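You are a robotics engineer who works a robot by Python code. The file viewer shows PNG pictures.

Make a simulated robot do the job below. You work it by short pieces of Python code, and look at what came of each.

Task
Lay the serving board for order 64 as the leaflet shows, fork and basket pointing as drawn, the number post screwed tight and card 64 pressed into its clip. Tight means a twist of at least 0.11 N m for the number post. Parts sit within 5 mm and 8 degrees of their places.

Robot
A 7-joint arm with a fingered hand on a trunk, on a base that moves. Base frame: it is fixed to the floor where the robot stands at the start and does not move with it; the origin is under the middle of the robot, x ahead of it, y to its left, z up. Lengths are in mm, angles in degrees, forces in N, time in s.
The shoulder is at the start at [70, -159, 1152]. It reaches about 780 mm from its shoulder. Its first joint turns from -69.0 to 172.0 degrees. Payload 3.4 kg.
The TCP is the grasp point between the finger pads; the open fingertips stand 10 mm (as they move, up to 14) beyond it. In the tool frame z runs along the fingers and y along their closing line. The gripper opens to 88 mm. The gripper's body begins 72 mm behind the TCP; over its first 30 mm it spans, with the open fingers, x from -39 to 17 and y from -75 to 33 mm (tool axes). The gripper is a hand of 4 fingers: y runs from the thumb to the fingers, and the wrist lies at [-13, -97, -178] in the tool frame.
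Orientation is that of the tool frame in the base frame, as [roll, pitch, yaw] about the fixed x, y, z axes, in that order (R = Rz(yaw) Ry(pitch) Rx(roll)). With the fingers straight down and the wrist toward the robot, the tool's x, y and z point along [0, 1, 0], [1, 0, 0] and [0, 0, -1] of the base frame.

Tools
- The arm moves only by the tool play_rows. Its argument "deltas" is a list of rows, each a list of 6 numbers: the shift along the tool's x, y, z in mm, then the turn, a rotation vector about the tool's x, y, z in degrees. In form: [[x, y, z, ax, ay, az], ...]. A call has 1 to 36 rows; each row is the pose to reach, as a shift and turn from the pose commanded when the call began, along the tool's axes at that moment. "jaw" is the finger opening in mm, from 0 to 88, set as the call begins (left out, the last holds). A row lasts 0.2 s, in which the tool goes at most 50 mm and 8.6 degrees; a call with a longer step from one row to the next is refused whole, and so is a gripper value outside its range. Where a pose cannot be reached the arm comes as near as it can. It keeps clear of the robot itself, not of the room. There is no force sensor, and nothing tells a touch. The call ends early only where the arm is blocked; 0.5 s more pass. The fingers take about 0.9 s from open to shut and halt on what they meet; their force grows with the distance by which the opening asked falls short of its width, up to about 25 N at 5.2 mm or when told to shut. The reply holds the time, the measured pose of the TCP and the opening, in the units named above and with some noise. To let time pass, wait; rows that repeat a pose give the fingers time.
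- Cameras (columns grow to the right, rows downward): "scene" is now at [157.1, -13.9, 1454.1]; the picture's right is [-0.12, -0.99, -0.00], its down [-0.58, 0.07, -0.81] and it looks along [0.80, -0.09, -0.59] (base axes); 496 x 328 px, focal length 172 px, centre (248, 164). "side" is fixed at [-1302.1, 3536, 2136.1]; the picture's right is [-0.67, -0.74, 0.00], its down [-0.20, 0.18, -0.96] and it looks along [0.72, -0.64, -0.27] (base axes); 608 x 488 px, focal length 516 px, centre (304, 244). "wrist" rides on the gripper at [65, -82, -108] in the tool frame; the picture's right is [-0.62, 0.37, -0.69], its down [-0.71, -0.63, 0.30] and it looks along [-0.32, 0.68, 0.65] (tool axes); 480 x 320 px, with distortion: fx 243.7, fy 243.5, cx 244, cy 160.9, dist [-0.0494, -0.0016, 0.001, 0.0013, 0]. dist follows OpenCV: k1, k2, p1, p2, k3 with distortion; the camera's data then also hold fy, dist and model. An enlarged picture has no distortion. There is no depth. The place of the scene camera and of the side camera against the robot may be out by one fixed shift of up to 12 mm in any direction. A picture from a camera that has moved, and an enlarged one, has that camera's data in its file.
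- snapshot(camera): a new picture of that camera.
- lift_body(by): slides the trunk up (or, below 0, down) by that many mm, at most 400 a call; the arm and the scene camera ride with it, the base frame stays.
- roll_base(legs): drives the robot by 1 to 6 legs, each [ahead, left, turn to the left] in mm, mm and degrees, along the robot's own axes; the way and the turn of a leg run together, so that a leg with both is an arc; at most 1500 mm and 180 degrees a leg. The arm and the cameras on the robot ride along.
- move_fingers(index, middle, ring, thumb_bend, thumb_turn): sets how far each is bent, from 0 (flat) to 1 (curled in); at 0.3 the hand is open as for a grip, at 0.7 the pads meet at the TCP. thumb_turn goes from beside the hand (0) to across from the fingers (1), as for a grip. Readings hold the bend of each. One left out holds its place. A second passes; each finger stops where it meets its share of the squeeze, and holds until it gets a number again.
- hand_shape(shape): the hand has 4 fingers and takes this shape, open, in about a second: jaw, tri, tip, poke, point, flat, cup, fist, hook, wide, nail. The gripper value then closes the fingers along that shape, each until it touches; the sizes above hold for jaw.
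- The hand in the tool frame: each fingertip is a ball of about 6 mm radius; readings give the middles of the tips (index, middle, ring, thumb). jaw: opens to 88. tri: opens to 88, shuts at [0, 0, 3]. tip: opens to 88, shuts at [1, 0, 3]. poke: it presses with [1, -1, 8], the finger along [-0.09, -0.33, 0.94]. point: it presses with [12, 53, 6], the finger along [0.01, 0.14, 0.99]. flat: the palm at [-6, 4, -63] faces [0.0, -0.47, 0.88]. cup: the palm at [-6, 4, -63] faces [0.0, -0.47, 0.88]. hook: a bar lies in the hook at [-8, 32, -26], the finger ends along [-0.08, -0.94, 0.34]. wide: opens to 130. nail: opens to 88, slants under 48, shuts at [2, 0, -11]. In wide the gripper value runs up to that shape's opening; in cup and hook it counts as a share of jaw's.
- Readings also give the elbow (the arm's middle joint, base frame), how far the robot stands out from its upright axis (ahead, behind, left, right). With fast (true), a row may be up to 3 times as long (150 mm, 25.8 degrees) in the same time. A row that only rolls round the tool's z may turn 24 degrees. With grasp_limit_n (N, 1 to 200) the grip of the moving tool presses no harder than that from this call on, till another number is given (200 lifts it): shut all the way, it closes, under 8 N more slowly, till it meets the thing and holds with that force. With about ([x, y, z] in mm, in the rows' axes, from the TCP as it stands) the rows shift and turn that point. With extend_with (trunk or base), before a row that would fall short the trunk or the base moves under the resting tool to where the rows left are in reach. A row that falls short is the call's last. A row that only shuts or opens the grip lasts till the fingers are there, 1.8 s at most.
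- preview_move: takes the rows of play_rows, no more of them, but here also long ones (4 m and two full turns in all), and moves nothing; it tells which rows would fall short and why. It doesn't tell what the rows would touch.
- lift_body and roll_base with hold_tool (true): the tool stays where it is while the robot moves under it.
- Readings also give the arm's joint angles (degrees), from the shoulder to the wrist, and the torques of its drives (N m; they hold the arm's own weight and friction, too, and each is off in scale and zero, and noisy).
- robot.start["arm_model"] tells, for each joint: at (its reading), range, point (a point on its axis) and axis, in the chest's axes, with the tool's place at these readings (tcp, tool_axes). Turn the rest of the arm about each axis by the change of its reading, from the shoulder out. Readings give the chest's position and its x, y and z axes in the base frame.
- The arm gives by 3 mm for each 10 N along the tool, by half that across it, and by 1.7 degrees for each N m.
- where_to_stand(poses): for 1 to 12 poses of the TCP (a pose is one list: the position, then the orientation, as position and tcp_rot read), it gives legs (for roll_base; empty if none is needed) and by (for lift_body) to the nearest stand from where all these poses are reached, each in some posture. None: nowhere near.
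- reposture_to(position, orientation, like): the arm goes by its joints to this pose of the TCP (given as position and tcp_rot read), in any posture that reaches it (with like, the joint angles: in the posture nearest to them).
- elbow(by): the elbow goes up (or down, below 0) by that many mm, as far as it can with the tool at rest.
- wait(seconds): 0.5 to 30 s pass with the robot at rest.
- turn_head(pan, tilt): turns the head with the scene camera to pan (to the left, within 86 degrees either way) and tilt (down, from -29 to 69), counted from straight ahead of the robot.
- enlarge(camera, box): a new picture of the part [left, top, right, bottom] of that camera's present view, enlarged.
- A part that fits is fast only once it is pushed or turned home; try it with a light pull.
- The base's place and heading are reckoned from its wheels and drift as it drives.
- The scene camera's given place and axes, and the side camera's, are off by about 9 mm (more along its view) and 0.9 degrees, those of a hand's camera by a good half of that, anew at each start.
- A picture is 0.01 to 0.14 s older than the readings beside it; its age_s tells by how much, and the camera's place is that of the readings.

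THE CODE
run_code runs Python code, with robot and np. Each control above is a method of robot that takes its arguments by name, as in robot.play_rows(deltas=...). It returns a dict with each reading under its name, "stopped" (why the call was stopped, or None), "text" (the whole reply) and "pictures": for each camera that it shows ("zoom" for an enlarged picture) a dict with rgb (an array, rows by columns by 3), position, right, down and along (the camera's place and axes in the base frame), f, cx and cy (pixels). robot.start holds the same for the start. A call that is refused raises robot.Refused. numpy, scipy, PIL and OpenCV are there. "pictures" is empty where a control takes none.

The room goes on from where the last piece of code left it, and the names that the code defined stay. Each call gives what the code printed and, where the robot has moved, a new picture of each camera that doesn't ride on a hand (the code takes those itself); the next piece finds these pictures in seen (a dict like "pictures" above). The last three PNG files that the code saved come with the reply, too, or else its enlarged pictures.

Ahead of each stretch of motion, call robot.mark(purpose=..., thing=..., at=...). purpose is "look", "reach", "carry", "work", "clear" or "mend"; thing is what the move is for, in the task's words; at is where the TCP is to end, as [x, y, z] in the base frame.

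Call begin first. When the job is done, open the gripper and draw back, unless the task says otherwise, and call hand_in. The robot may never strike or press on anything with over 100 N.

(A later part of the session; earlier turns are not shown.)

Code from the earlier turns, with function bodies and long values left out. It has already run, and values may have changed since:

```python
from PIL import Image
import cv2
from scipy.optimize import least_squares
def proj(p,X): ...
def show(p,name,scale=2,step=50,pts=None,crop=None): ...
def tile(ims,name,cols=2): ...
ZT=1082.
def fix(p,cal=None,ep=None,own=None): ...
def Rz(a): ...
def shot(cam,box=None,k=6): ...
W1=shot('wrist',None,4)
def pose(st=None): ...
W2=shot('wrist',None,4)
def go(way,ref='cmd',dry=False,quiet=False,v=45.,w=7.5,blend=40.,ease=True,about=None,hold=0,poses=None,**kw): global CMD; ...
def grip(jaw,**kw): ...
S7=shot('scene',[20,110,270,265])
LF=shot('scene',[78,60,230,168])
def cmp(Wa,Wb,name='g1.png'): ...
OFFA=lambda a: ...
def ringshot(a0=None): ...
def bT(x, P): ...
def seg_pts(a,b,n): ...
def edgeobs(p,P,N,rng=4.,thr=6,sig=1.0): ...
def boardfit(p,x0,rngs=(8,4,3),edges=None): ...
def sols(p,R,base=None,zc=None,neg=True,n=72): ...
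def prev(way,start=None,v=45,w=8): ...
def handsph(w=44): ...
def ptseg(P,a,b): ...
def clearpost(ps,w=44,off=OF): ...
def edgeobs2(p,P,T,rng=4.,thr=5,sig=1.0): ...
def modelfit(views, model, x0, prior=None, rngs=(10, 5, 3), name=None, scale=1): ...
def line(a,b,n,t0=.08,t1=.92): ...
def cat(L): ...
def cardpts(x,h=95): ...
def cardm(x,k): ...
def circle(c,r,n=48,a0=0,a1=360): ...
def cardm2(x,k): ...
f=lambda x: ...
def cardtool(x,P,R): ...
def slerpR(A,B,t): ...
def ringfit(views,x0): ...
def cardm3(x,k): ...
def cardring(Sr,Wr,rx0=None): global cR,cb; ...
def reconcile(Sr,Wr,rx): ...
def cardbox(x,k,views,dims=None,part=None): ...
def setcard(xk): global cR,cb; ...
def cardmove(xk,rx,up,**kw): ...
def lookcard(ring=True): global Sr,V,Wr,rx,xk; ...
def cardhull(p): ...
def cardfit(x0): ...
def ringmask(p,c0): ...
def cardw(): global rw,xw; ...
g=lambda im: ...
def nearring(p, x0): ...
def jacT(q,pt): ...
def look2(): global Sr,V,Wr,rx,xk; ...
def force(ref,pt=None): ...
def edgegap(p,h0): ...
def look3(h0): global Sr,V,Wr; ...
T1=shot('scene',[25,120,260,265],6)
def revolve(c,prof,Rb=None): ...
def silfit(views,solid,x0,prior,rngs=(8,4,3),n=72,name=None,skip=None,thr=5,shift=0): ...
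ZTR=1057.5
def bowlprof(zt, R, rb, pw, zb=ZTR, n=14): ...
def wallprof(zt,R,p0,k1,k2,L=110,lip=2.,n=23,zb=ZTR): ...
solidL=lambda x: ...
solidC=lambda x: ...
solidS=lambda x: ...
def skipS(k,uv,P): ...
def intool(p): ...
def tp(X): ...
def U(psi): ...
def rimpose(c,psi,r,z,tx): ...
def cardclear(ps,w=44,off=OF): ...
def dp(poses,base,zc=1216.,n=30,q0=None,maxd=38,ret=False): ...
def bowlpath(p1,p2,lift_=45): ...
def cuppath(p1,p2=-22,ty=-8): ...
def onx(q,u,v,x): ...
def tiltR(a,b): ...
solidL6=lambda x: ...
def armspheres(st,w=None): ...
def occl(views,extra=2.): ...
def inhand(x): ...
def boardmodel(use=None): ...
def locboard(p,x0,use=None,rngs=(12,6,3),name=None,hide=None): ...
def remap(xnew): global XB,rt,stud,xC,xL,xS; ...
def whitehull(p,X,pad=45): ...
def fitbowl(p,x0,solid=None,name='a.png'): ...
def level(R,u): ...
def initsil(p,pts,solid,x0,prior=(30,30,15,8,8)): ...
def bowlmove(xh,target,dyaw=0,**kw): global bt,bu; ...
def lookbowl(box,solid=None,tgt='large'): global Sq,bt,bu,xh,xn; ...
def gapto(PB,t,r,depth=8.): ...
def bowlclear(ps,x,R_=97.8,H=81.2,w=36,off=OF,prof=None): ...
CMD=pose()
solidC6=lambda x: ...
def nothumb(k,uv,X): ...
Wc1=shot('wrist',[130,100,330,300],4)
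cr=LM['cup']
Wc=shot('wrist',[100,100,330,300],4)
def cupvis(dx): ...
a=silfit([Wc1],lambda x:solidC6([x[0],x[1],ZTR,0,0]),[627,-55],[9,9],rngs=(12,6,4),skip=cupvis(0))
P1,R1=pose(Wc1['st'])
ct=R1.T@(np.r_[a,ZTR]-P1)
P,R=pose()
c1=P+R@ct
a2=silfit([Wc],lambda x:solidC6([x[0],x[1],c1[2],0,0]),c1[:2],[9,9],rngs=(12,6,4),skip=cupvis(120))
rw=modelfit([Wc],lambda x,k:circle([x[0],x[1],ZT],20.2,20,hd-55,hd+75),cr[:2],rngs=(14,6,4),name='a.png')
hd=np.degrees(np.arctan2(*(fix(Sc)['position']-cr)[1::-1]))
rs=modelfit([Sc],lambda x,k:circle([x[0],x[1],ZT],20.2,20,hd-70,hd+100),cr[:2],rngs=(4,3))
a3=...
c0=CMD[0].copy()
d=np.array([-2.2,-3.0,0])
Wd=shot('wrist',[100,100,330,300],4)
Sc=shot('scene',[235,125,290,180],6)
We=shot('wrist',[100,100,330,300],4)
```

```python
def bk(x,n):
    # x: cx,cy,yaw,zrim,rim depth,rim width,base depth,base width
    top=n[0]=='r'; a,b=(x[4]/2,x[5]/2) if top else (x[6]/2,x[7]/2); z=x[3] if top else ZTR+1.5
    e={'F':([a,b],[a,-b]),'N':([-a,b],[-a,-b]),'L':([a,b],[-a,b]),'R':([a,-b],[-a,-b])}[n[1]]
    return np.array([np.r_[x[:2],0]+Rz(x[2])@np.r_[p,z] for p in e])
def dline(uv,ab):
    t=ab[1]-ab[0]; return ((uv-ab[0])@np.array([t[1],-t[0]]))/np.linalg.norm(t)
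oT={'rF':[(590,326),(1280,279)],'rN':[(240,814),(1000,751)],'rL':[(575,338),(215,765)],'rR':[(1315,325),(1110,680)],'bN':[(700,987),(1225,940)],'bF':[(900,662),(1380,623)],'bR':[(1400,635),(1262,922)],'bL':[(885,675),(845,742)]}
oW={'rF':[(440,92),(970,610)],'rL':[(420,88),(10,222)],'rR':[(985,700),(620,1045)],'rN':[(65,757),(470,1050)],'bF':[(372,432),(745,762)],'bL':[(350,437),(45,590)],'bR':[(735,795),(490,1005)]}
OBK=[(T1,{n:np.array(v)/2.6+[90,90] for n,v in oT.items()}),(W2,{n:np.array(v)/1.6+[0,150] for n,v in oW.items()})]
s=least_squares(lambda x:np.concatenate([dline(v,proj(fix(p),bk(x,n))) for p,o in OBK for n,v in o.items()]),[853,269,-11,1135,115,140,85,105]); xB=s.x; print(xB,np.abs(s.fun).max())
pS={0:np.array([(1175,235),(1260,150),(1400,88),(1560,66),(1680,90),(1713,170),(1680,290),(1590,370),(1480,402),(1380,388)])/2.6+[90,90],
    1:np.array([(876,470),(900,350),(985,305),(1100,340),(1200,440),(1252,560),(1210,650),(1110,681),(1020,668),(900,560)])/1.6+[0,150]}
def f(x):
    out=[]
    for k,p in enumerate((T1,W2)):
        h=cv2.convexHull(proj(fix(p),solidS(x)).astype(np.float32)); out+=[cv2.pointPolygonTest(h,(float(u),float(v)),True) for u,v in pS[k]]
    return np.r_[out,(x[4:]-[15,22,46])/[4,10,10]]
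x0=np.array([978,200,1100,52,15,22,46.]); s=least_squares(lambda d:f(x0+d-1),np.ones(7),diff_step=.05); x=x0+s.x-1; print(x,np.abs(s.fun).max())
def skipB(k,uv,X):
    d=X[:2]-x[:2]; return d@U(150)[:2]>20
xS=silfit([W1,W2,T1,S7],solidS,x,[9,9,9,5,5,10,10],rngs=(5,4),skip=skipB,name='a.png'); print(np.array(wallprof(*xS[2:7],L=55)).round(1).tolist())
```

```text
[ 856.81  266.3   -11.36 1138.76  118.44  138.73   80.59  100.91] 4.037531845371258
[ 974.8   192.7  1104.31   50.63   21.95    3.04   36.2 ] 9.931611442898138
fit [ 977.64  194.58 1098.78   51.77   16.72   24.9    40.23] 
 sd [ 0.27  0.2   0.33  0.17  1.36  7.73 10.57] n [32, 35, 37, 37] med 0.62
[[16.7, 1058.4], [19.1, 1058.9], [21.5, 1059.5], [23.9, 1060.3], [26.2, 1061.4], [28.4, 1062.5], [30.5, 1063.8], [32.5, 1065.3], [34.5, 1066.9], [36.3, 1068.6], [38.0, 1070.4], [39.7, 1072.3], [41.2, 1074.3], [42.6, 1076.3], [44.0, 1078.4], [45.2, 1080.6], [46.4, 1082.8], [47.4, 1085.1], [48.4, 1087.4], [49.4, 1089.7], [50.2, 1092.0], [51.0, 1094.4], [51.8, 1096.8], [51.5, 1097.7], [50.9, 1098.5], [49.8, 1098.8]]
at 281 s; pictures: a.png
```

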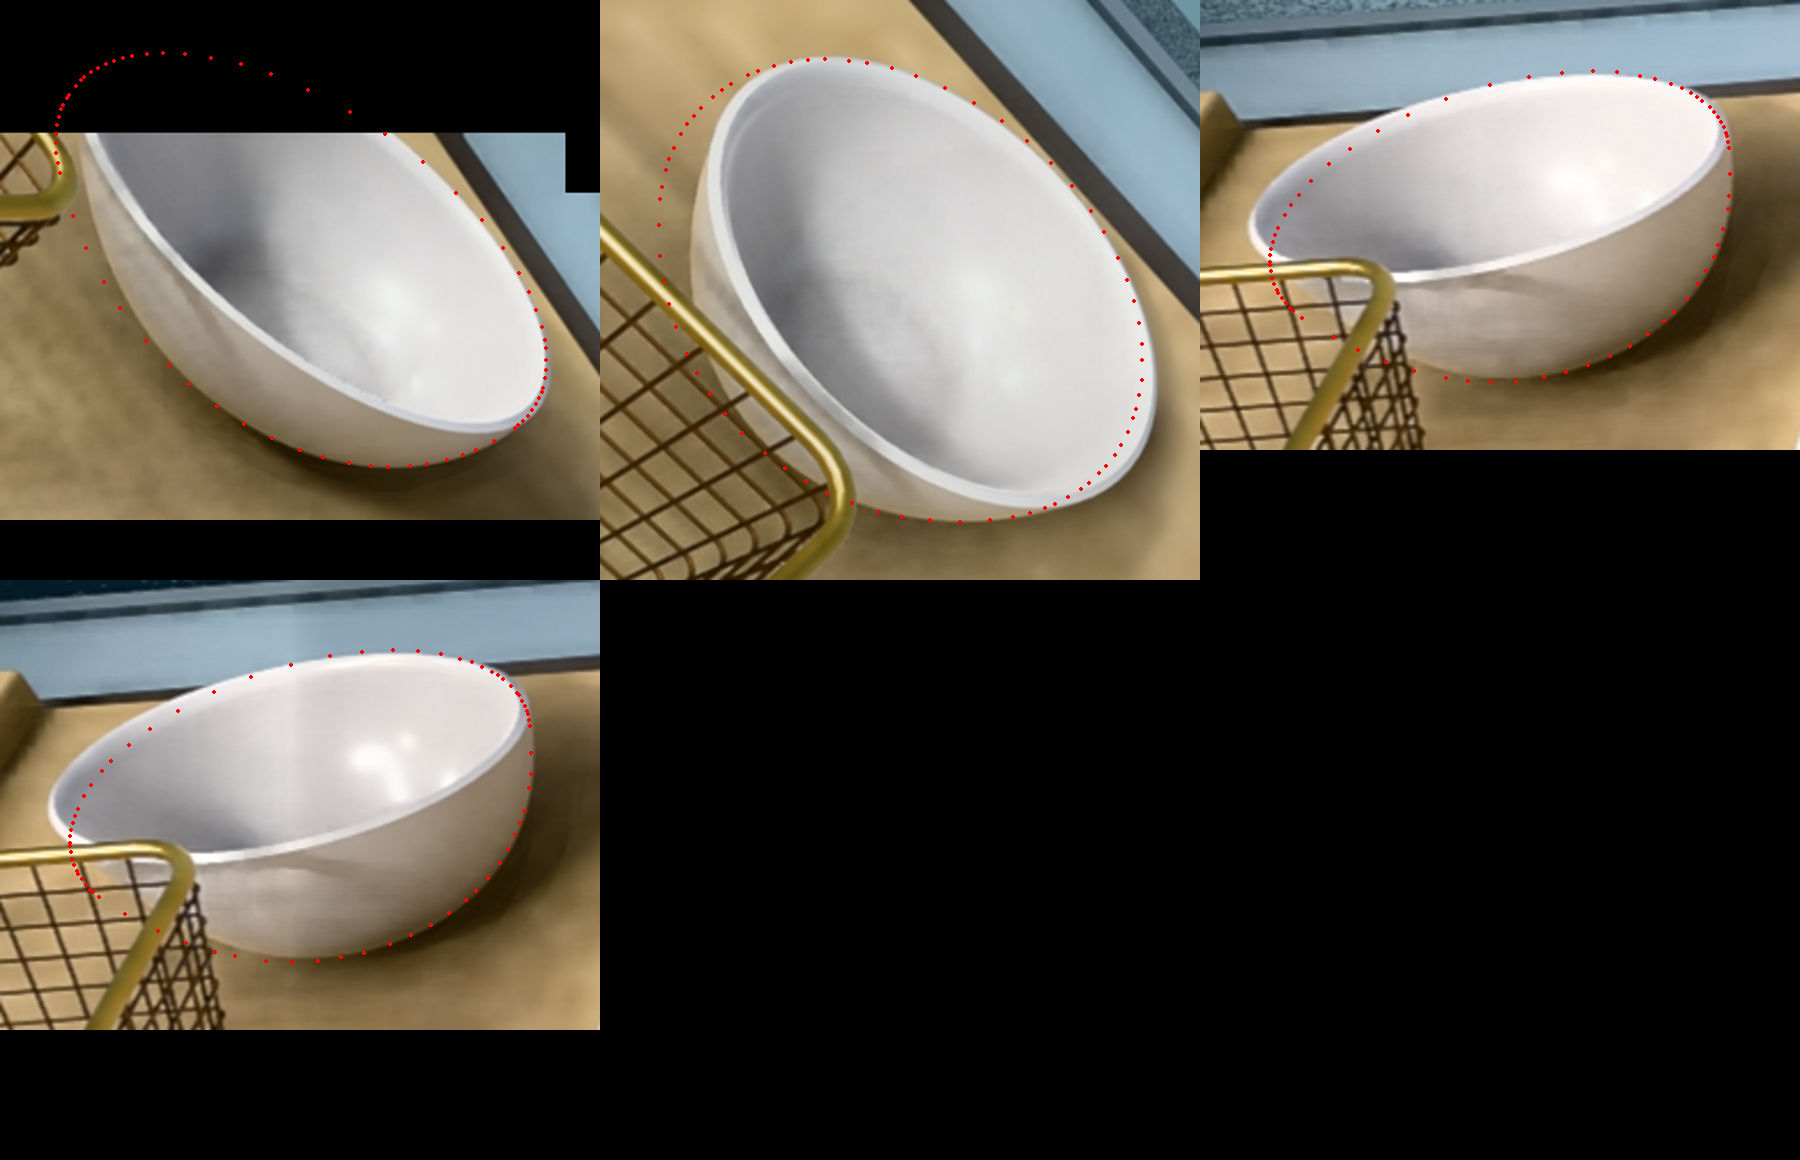

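```python
def fitpts(solid,x0,prior):
    x0=np.array(x0,float)
    def f(x):
        out=[]
        for k,p in enumerate((T1,W2)):
            h=cv2.convexHull(proj(fix(p),solid(x)).astype(np.float32)); out+=[cv2.pointPolygonTest(h,(float(u),float(v)),True) for u,v in pS[k]]
        return np.r_[out,(x-x0)/prior]
    s=least_squares(lambda d:f(x0+d-1),np.ones(len(x0)),diff_step=.05); x=x0+s.x-1; print(x,'max res',np.abs(s.fun[:20]).max().round(2)); return x
def solidT(x): return revolve([x[0],x[1],ZTR],[(r,z-ZTR) for r,z in wallprof(*x[2:7],L=55)],tiltR(x[7],x[8]))
def solidO(x):
    P=revolve([0,0,0],wallprof(*x[2:7],L=55)); P[:,0]*=1+x[7]/100; return P@Rz(x[8]).T+[x[0],x[1],0]
xa=fitpts(solidT,[978,195,1100,52,15,22,46,0,0],[99,99,99,99,4,10,10,99,99]); xb=fitpts(solidO,[978,195,1100,55,15,22,46,-10,-11],[99,99,99,99,4,10,10,99,99])
x=xa; xa=silfit([W1,W2,T1,S7],solidT,xa,[9,9,9,5,5,10,10,9,9],rngs=(5,4),skip=skipB,name='a.png')
xb=silfit([W1,W2,T1,S7],solidO,xb,[9,9,9,5,5,10,10,9,9],rngs=(5,4),skip=skipB,name='b.png')
```

```text
[ 968.08  194.79 1108.53   51.53   14.8    14.52   31.43    3.53   10.75] max res 2.48
[ 974.43  192.68 1106.59   51.69   12.92   14.14   39.38  -12.63  -12.5 ] max res 6.37
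fit [ 967.1   195.23 1109.74   51.3    10.46   24.72   26.54    3.89    9.99] 
 sd [0.26 0.1  0.22 0.07 1.32 6.37 6.27 0.15 0.29] n [34, 48, 42, 43] med 0.29
fit [ 974.09  195.22 1104.55   54.56   15.63   19.74   34.5   -11.77   -1.34] 
 sd [0.24 0.23 0.34 0.25 1.36 6.66 7.9  0.58 1.29] n [34, 41, 45, 44] med 0.68
at 281 s; pictures: a.png, b.png
```

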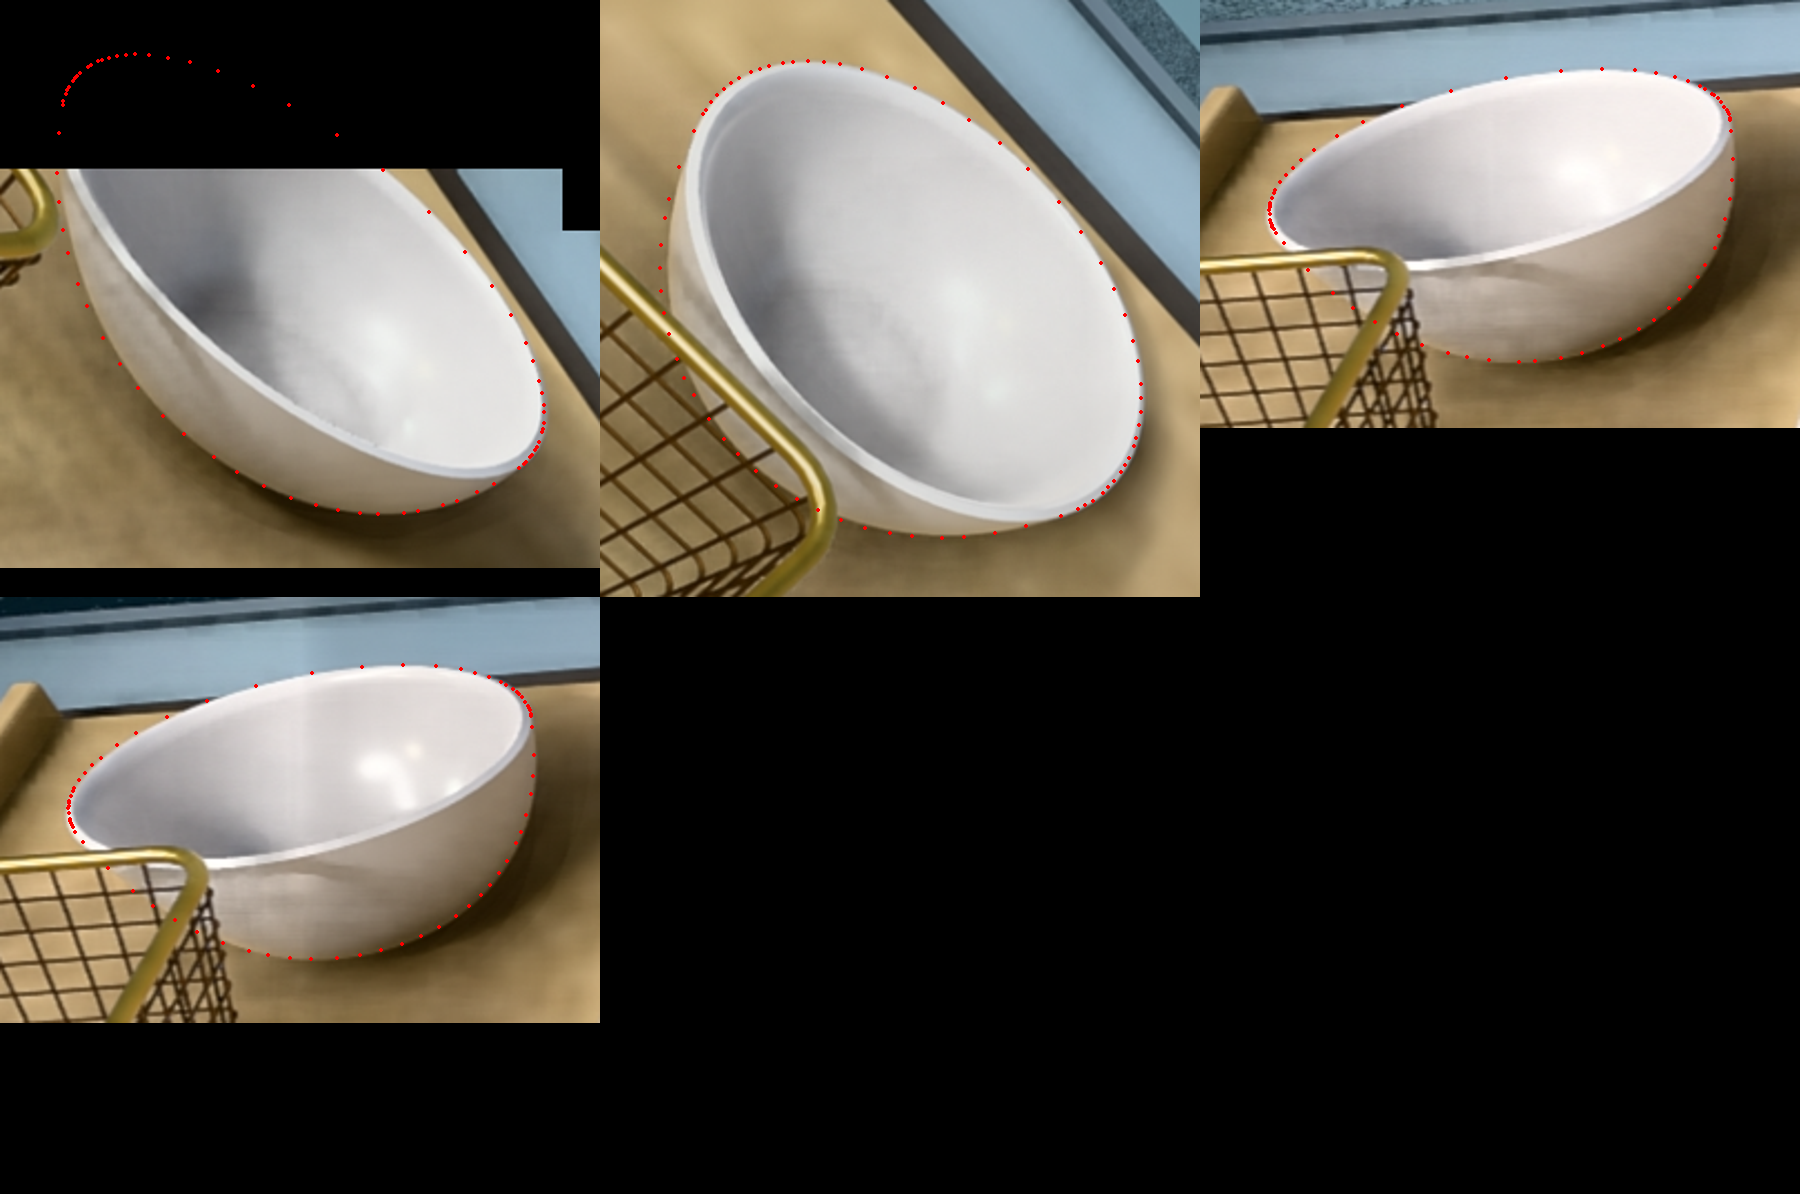

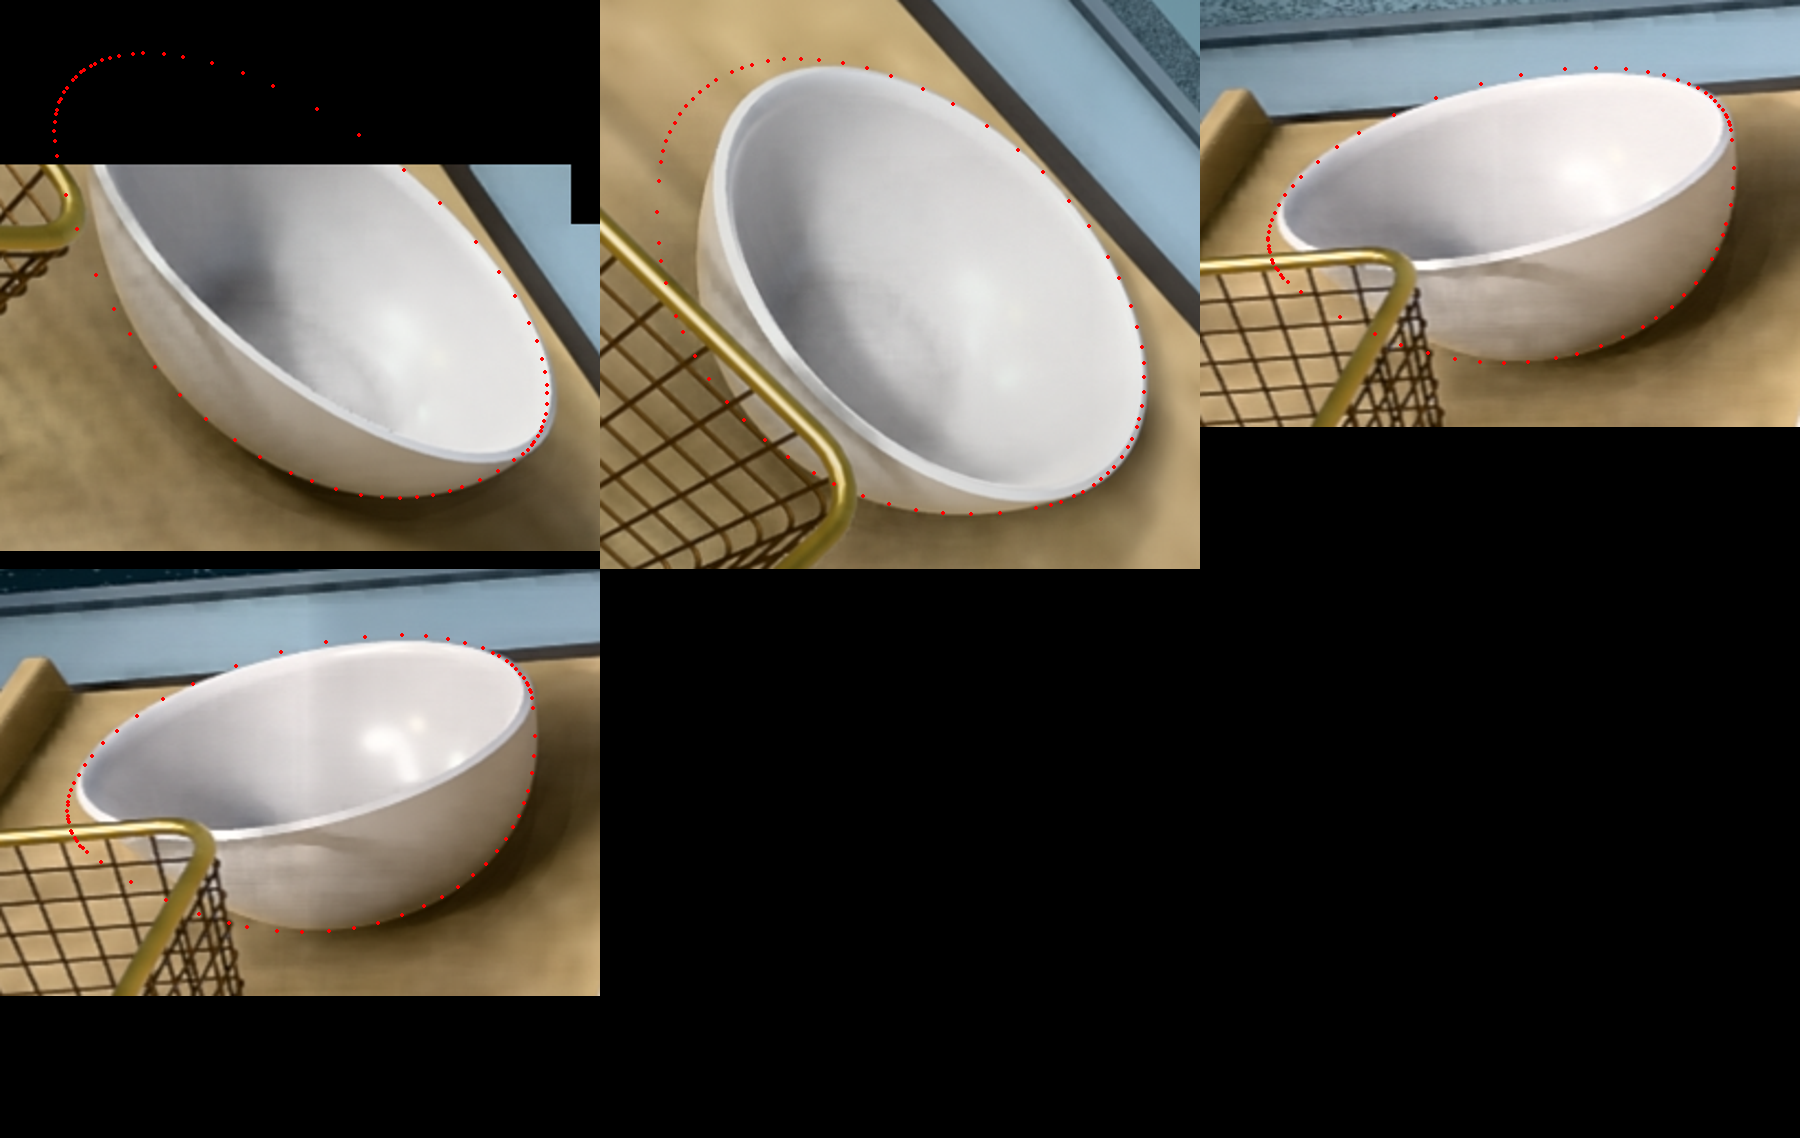

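```python
a=shot('side',[125,230,265,325],6); b=shot('side',[370,205,490,270],6)
show(a,'a.png',2,0); show(b,'b.png',2,0)
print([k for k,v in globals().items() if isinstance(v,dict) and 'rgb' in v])
```

```text
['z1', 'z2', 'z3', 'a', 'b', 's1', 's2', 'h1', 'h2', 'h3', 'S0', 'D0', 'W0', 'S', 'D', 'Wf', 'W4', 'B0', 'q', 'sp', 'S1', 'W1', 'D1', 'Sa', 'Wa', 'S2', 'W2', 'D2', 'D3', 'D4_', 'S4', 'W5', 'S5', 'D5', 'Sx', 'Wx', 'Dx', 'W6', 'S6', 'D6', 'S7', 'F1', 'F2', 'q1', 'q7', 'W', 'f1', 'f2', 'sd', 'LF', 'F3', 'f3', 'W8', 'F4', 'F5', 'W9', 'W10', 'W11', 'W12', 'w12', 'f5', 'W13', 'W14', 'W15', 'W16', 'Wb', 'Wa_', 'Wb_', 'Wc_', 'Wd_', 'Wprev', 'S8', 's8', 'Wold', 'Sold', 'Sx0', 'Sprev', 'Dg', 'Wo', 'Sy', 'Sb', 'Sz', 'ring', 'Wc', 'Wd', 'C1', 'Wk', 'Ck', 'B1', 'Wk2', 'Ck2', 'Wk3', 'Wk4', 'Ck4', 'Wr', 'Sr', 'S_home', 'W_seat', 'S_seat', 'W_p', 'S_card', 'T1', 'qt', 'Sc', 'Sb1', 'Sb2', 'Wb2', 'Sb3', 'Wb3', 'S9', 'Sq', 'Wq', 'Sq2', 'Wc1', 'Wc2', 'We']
at 281 s; pictures: a.png, b.png
```

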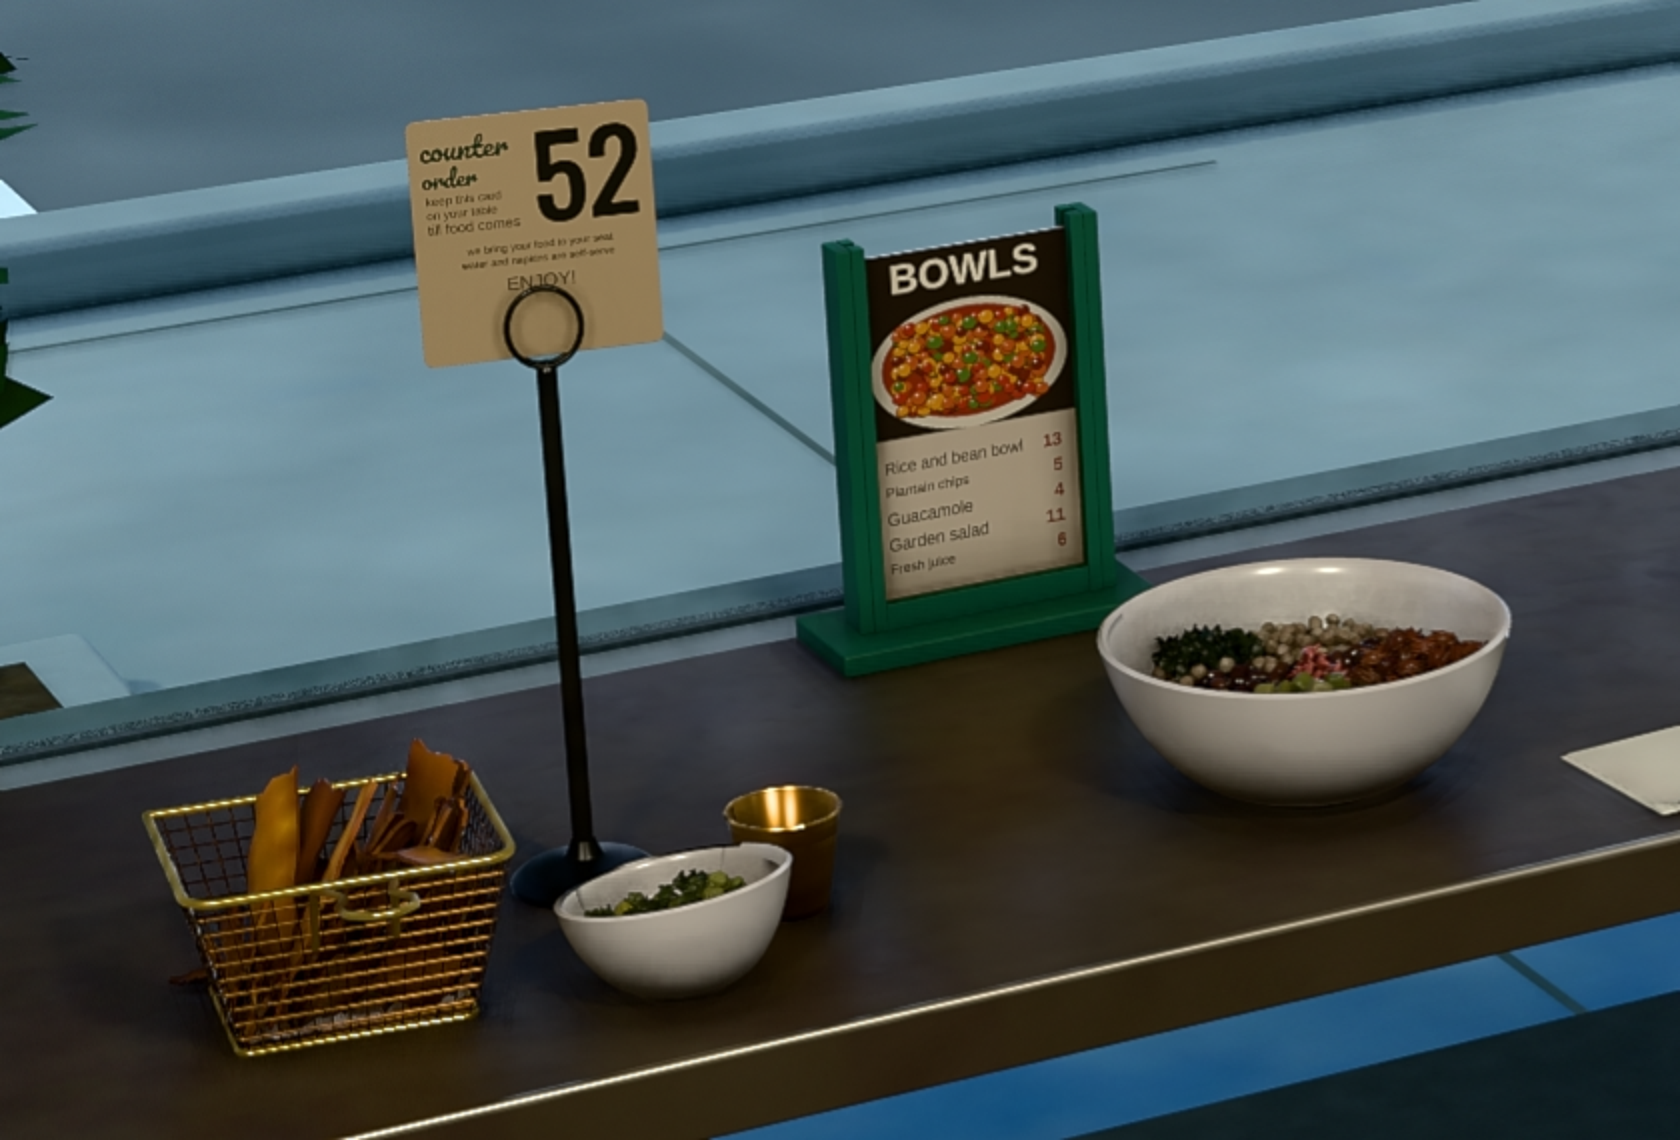

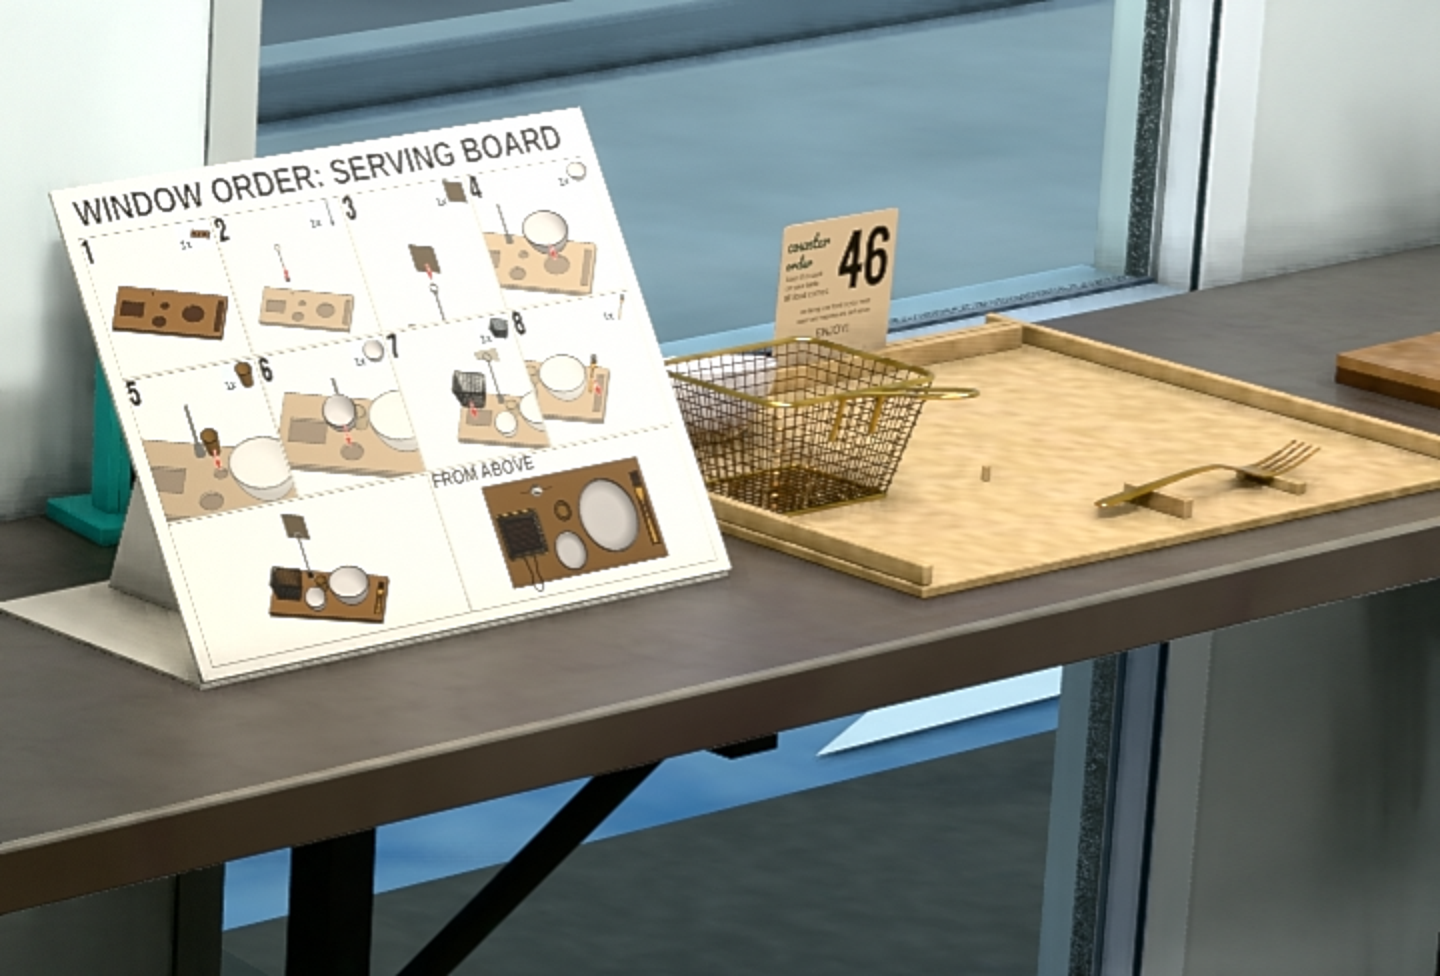

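```python
Dsm=a
for n in['z1','z2','z3','s1','s2','h1','h2','h3','S','D','sp','q1','q7','LF','sd','B0']:
    p=globals()[n]; print(n,p.get('cam'),p['rgb'].shape,round(p['f']),np.round(p['position']),np.round(p['along'],2))
tile([show(globals()[n],None,450/globals()[n]['rgb'].shape[1],0) for n in['z3','s1','s2','h1','h2','h3','S','D','sp','LF','sd','B0']],'a.png',4)
```

```text
z1 wrist (388, 481, 3) 1409 [ 757. -328. 1460.] [-0.14 -0.8  -0.59]
z2 scene (328, 495, 3) 1029 [ 403.  -32. 1500.] [ 0.66 -0.21 -0.72]
z3 None (328, 496, 3) 396 [ 157.  -14. 1454.] [ 0.8  -0.09 -0.59]
s1 None (488, 608, 3) 1961 [-1302.  3536.  2136.] [ 0.72 -0.64 -0.27]
s2 None (488, 608, 3) 3923 [-1302.  3536.  2136.] [ 0.72 -0.64 -0.27]
h1 None (328, 496, 3) 804 [ 157.  -14. 1454.] [ 0.8  -0.09 -0.59]
h2 None (488, 608, 3) 3923 [-1302.  3536.  2136.] [ 0.72 -0.64 -0.27]
h3 None (488, 608, 3) 3487 [-1302.  3536.  2136.] [ 0.72 -0.64 -0.27]
S scene (959, 2374, 3) 1029 [ 165.  -23. 1441.] [ 0.81 -0.1  -0.58]
D side (540, 960, 3) 3098 [-1300.  3535.  2140.] [ 0.72 -0.64 -0.27]
sp scene (328, 496, 3) 172 [ 157.  -14. 1454.] [ 0.8  -0.09 -0.59]
q1 scene (1289, 2854, 3) 1029 [ 419.  -42. 1480.] [ 0.67 -0.22 -0.71]
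q7 scene (929, 1499, 3) 1029 [ 419.  -43. 1483.] [ 0.67 -0.22 -0.71]
LF scene (647, 911, 3) 1029 [ 285.  503. 1496.] [ 0.66 -0.21 -0.72]
sd side (488, 608, 3) 516 [-1300.  3535.  2140.] [ 0.72 -0.64 -0.27]
B0 side (779, 607, 3) 1548 [-1302.  3536.  2136.] [ 0.72 -0.64 -0.27]
at 281 s; pictures: a.png
```

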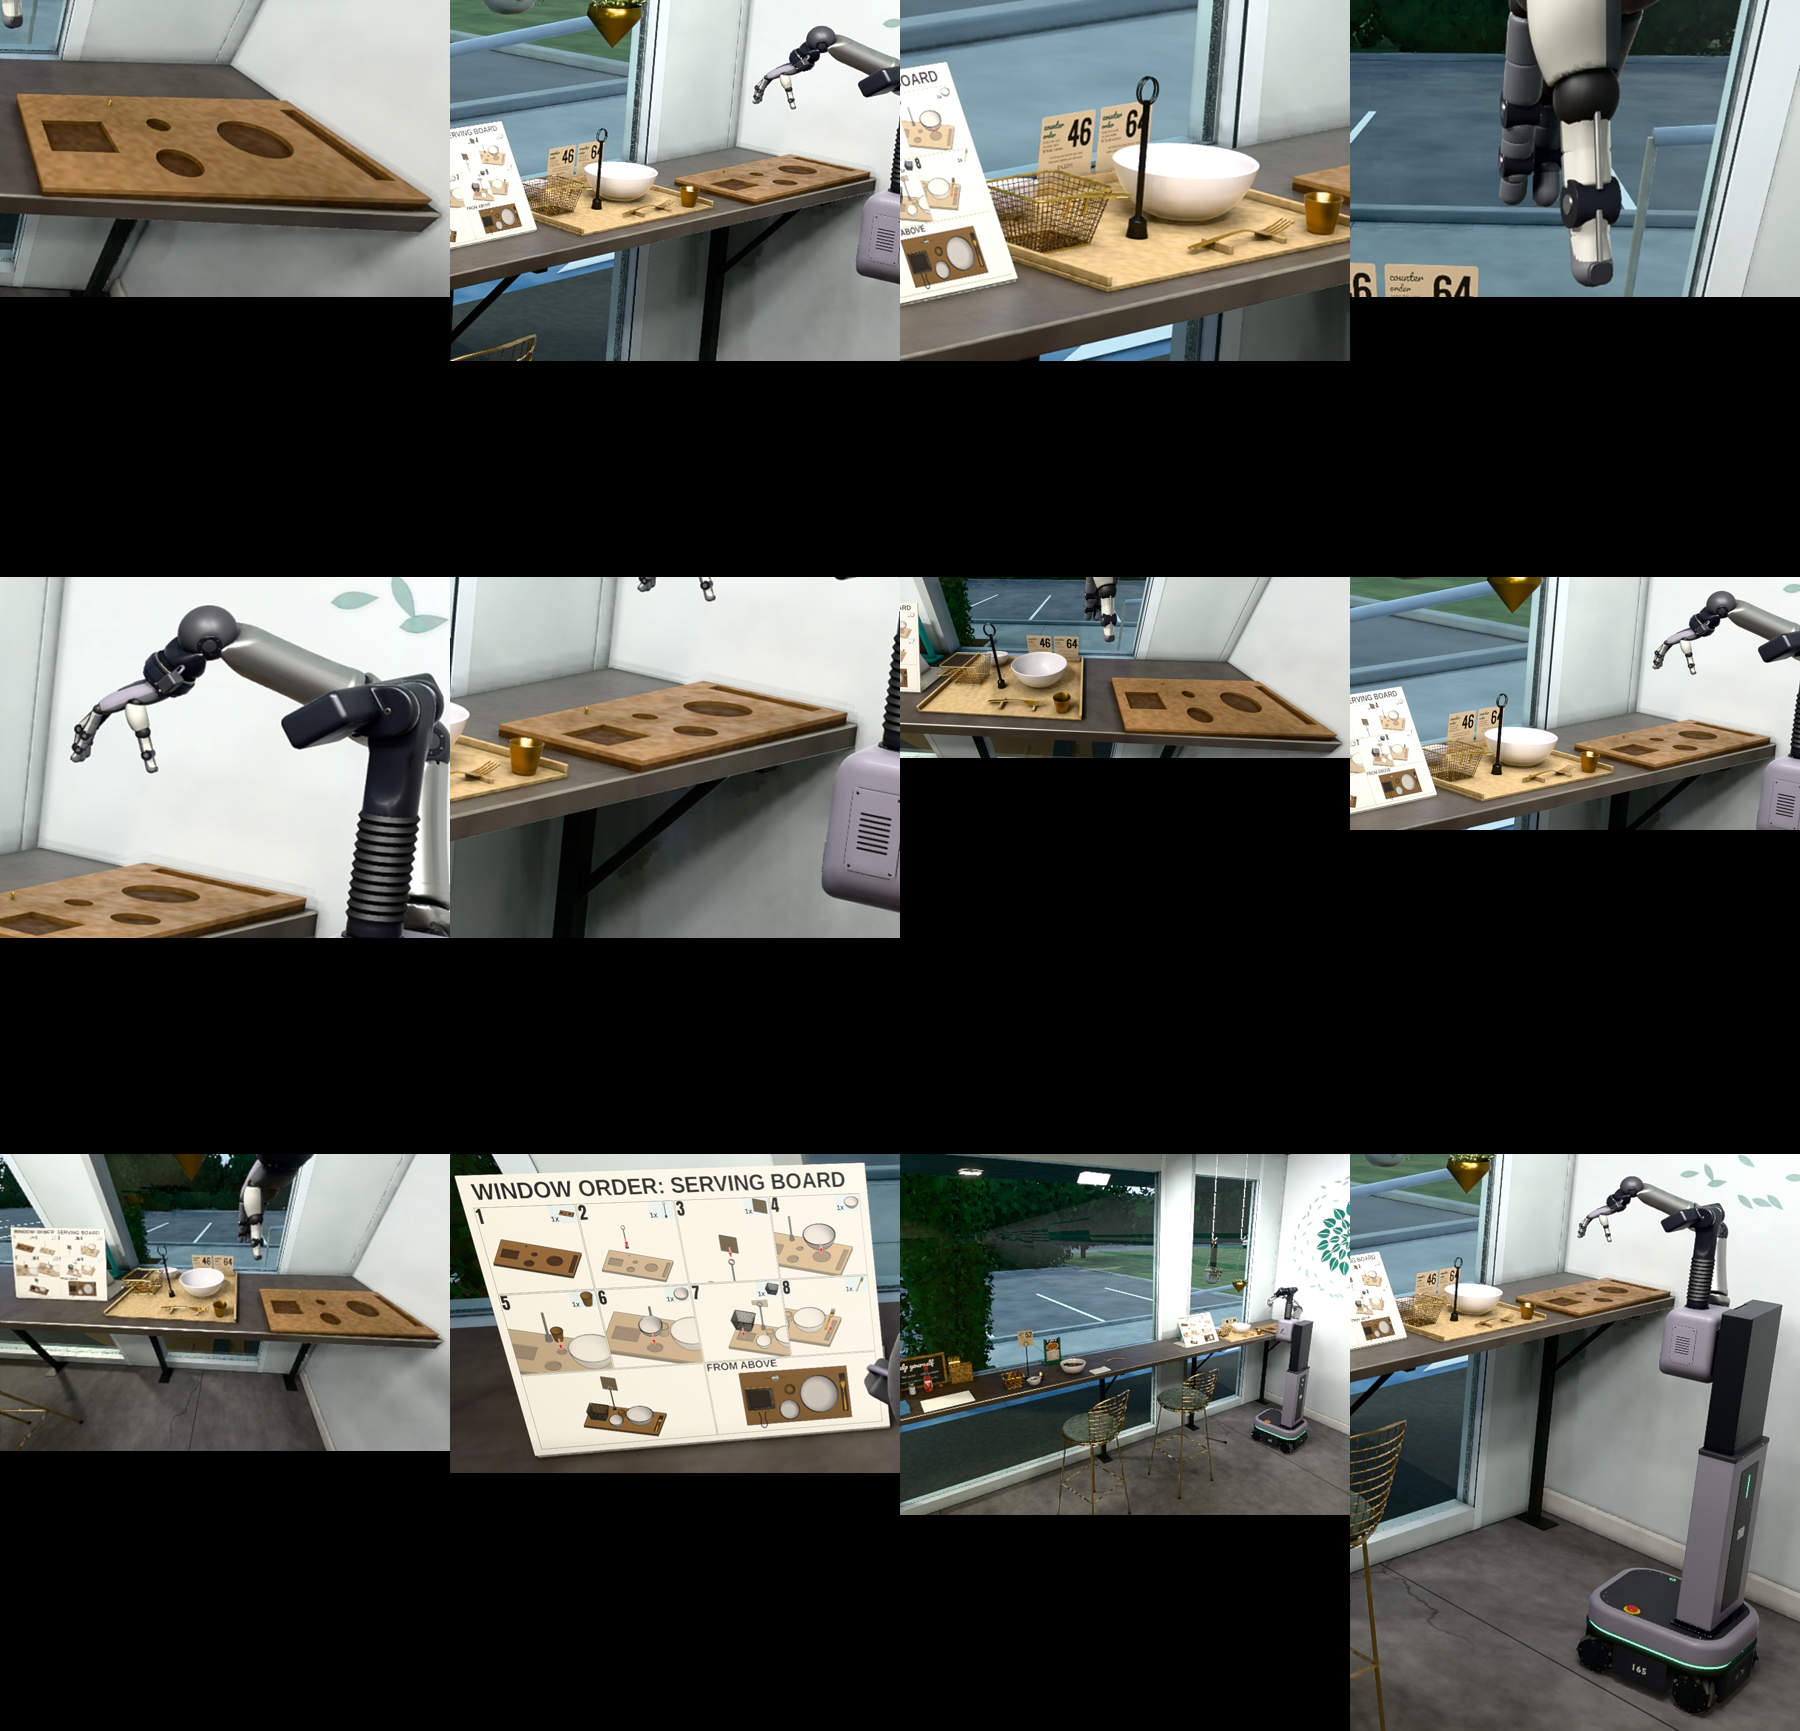

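```python
src=np.float32([[10,45],[838,18],[892,548],[172,610]]); H_=cv2.getPerspectiveTransform(src,np.float32([[0,0],[1900,0],[1900,1350],[0,1350]]))
Image.fromarray(cv2.warpPerspective(LF['rgb'],H_,(1900,1350),flags=cv2.INTER_CUBIC)).save('a.png')
```

```text
at 281 s; pictures: a.png
```

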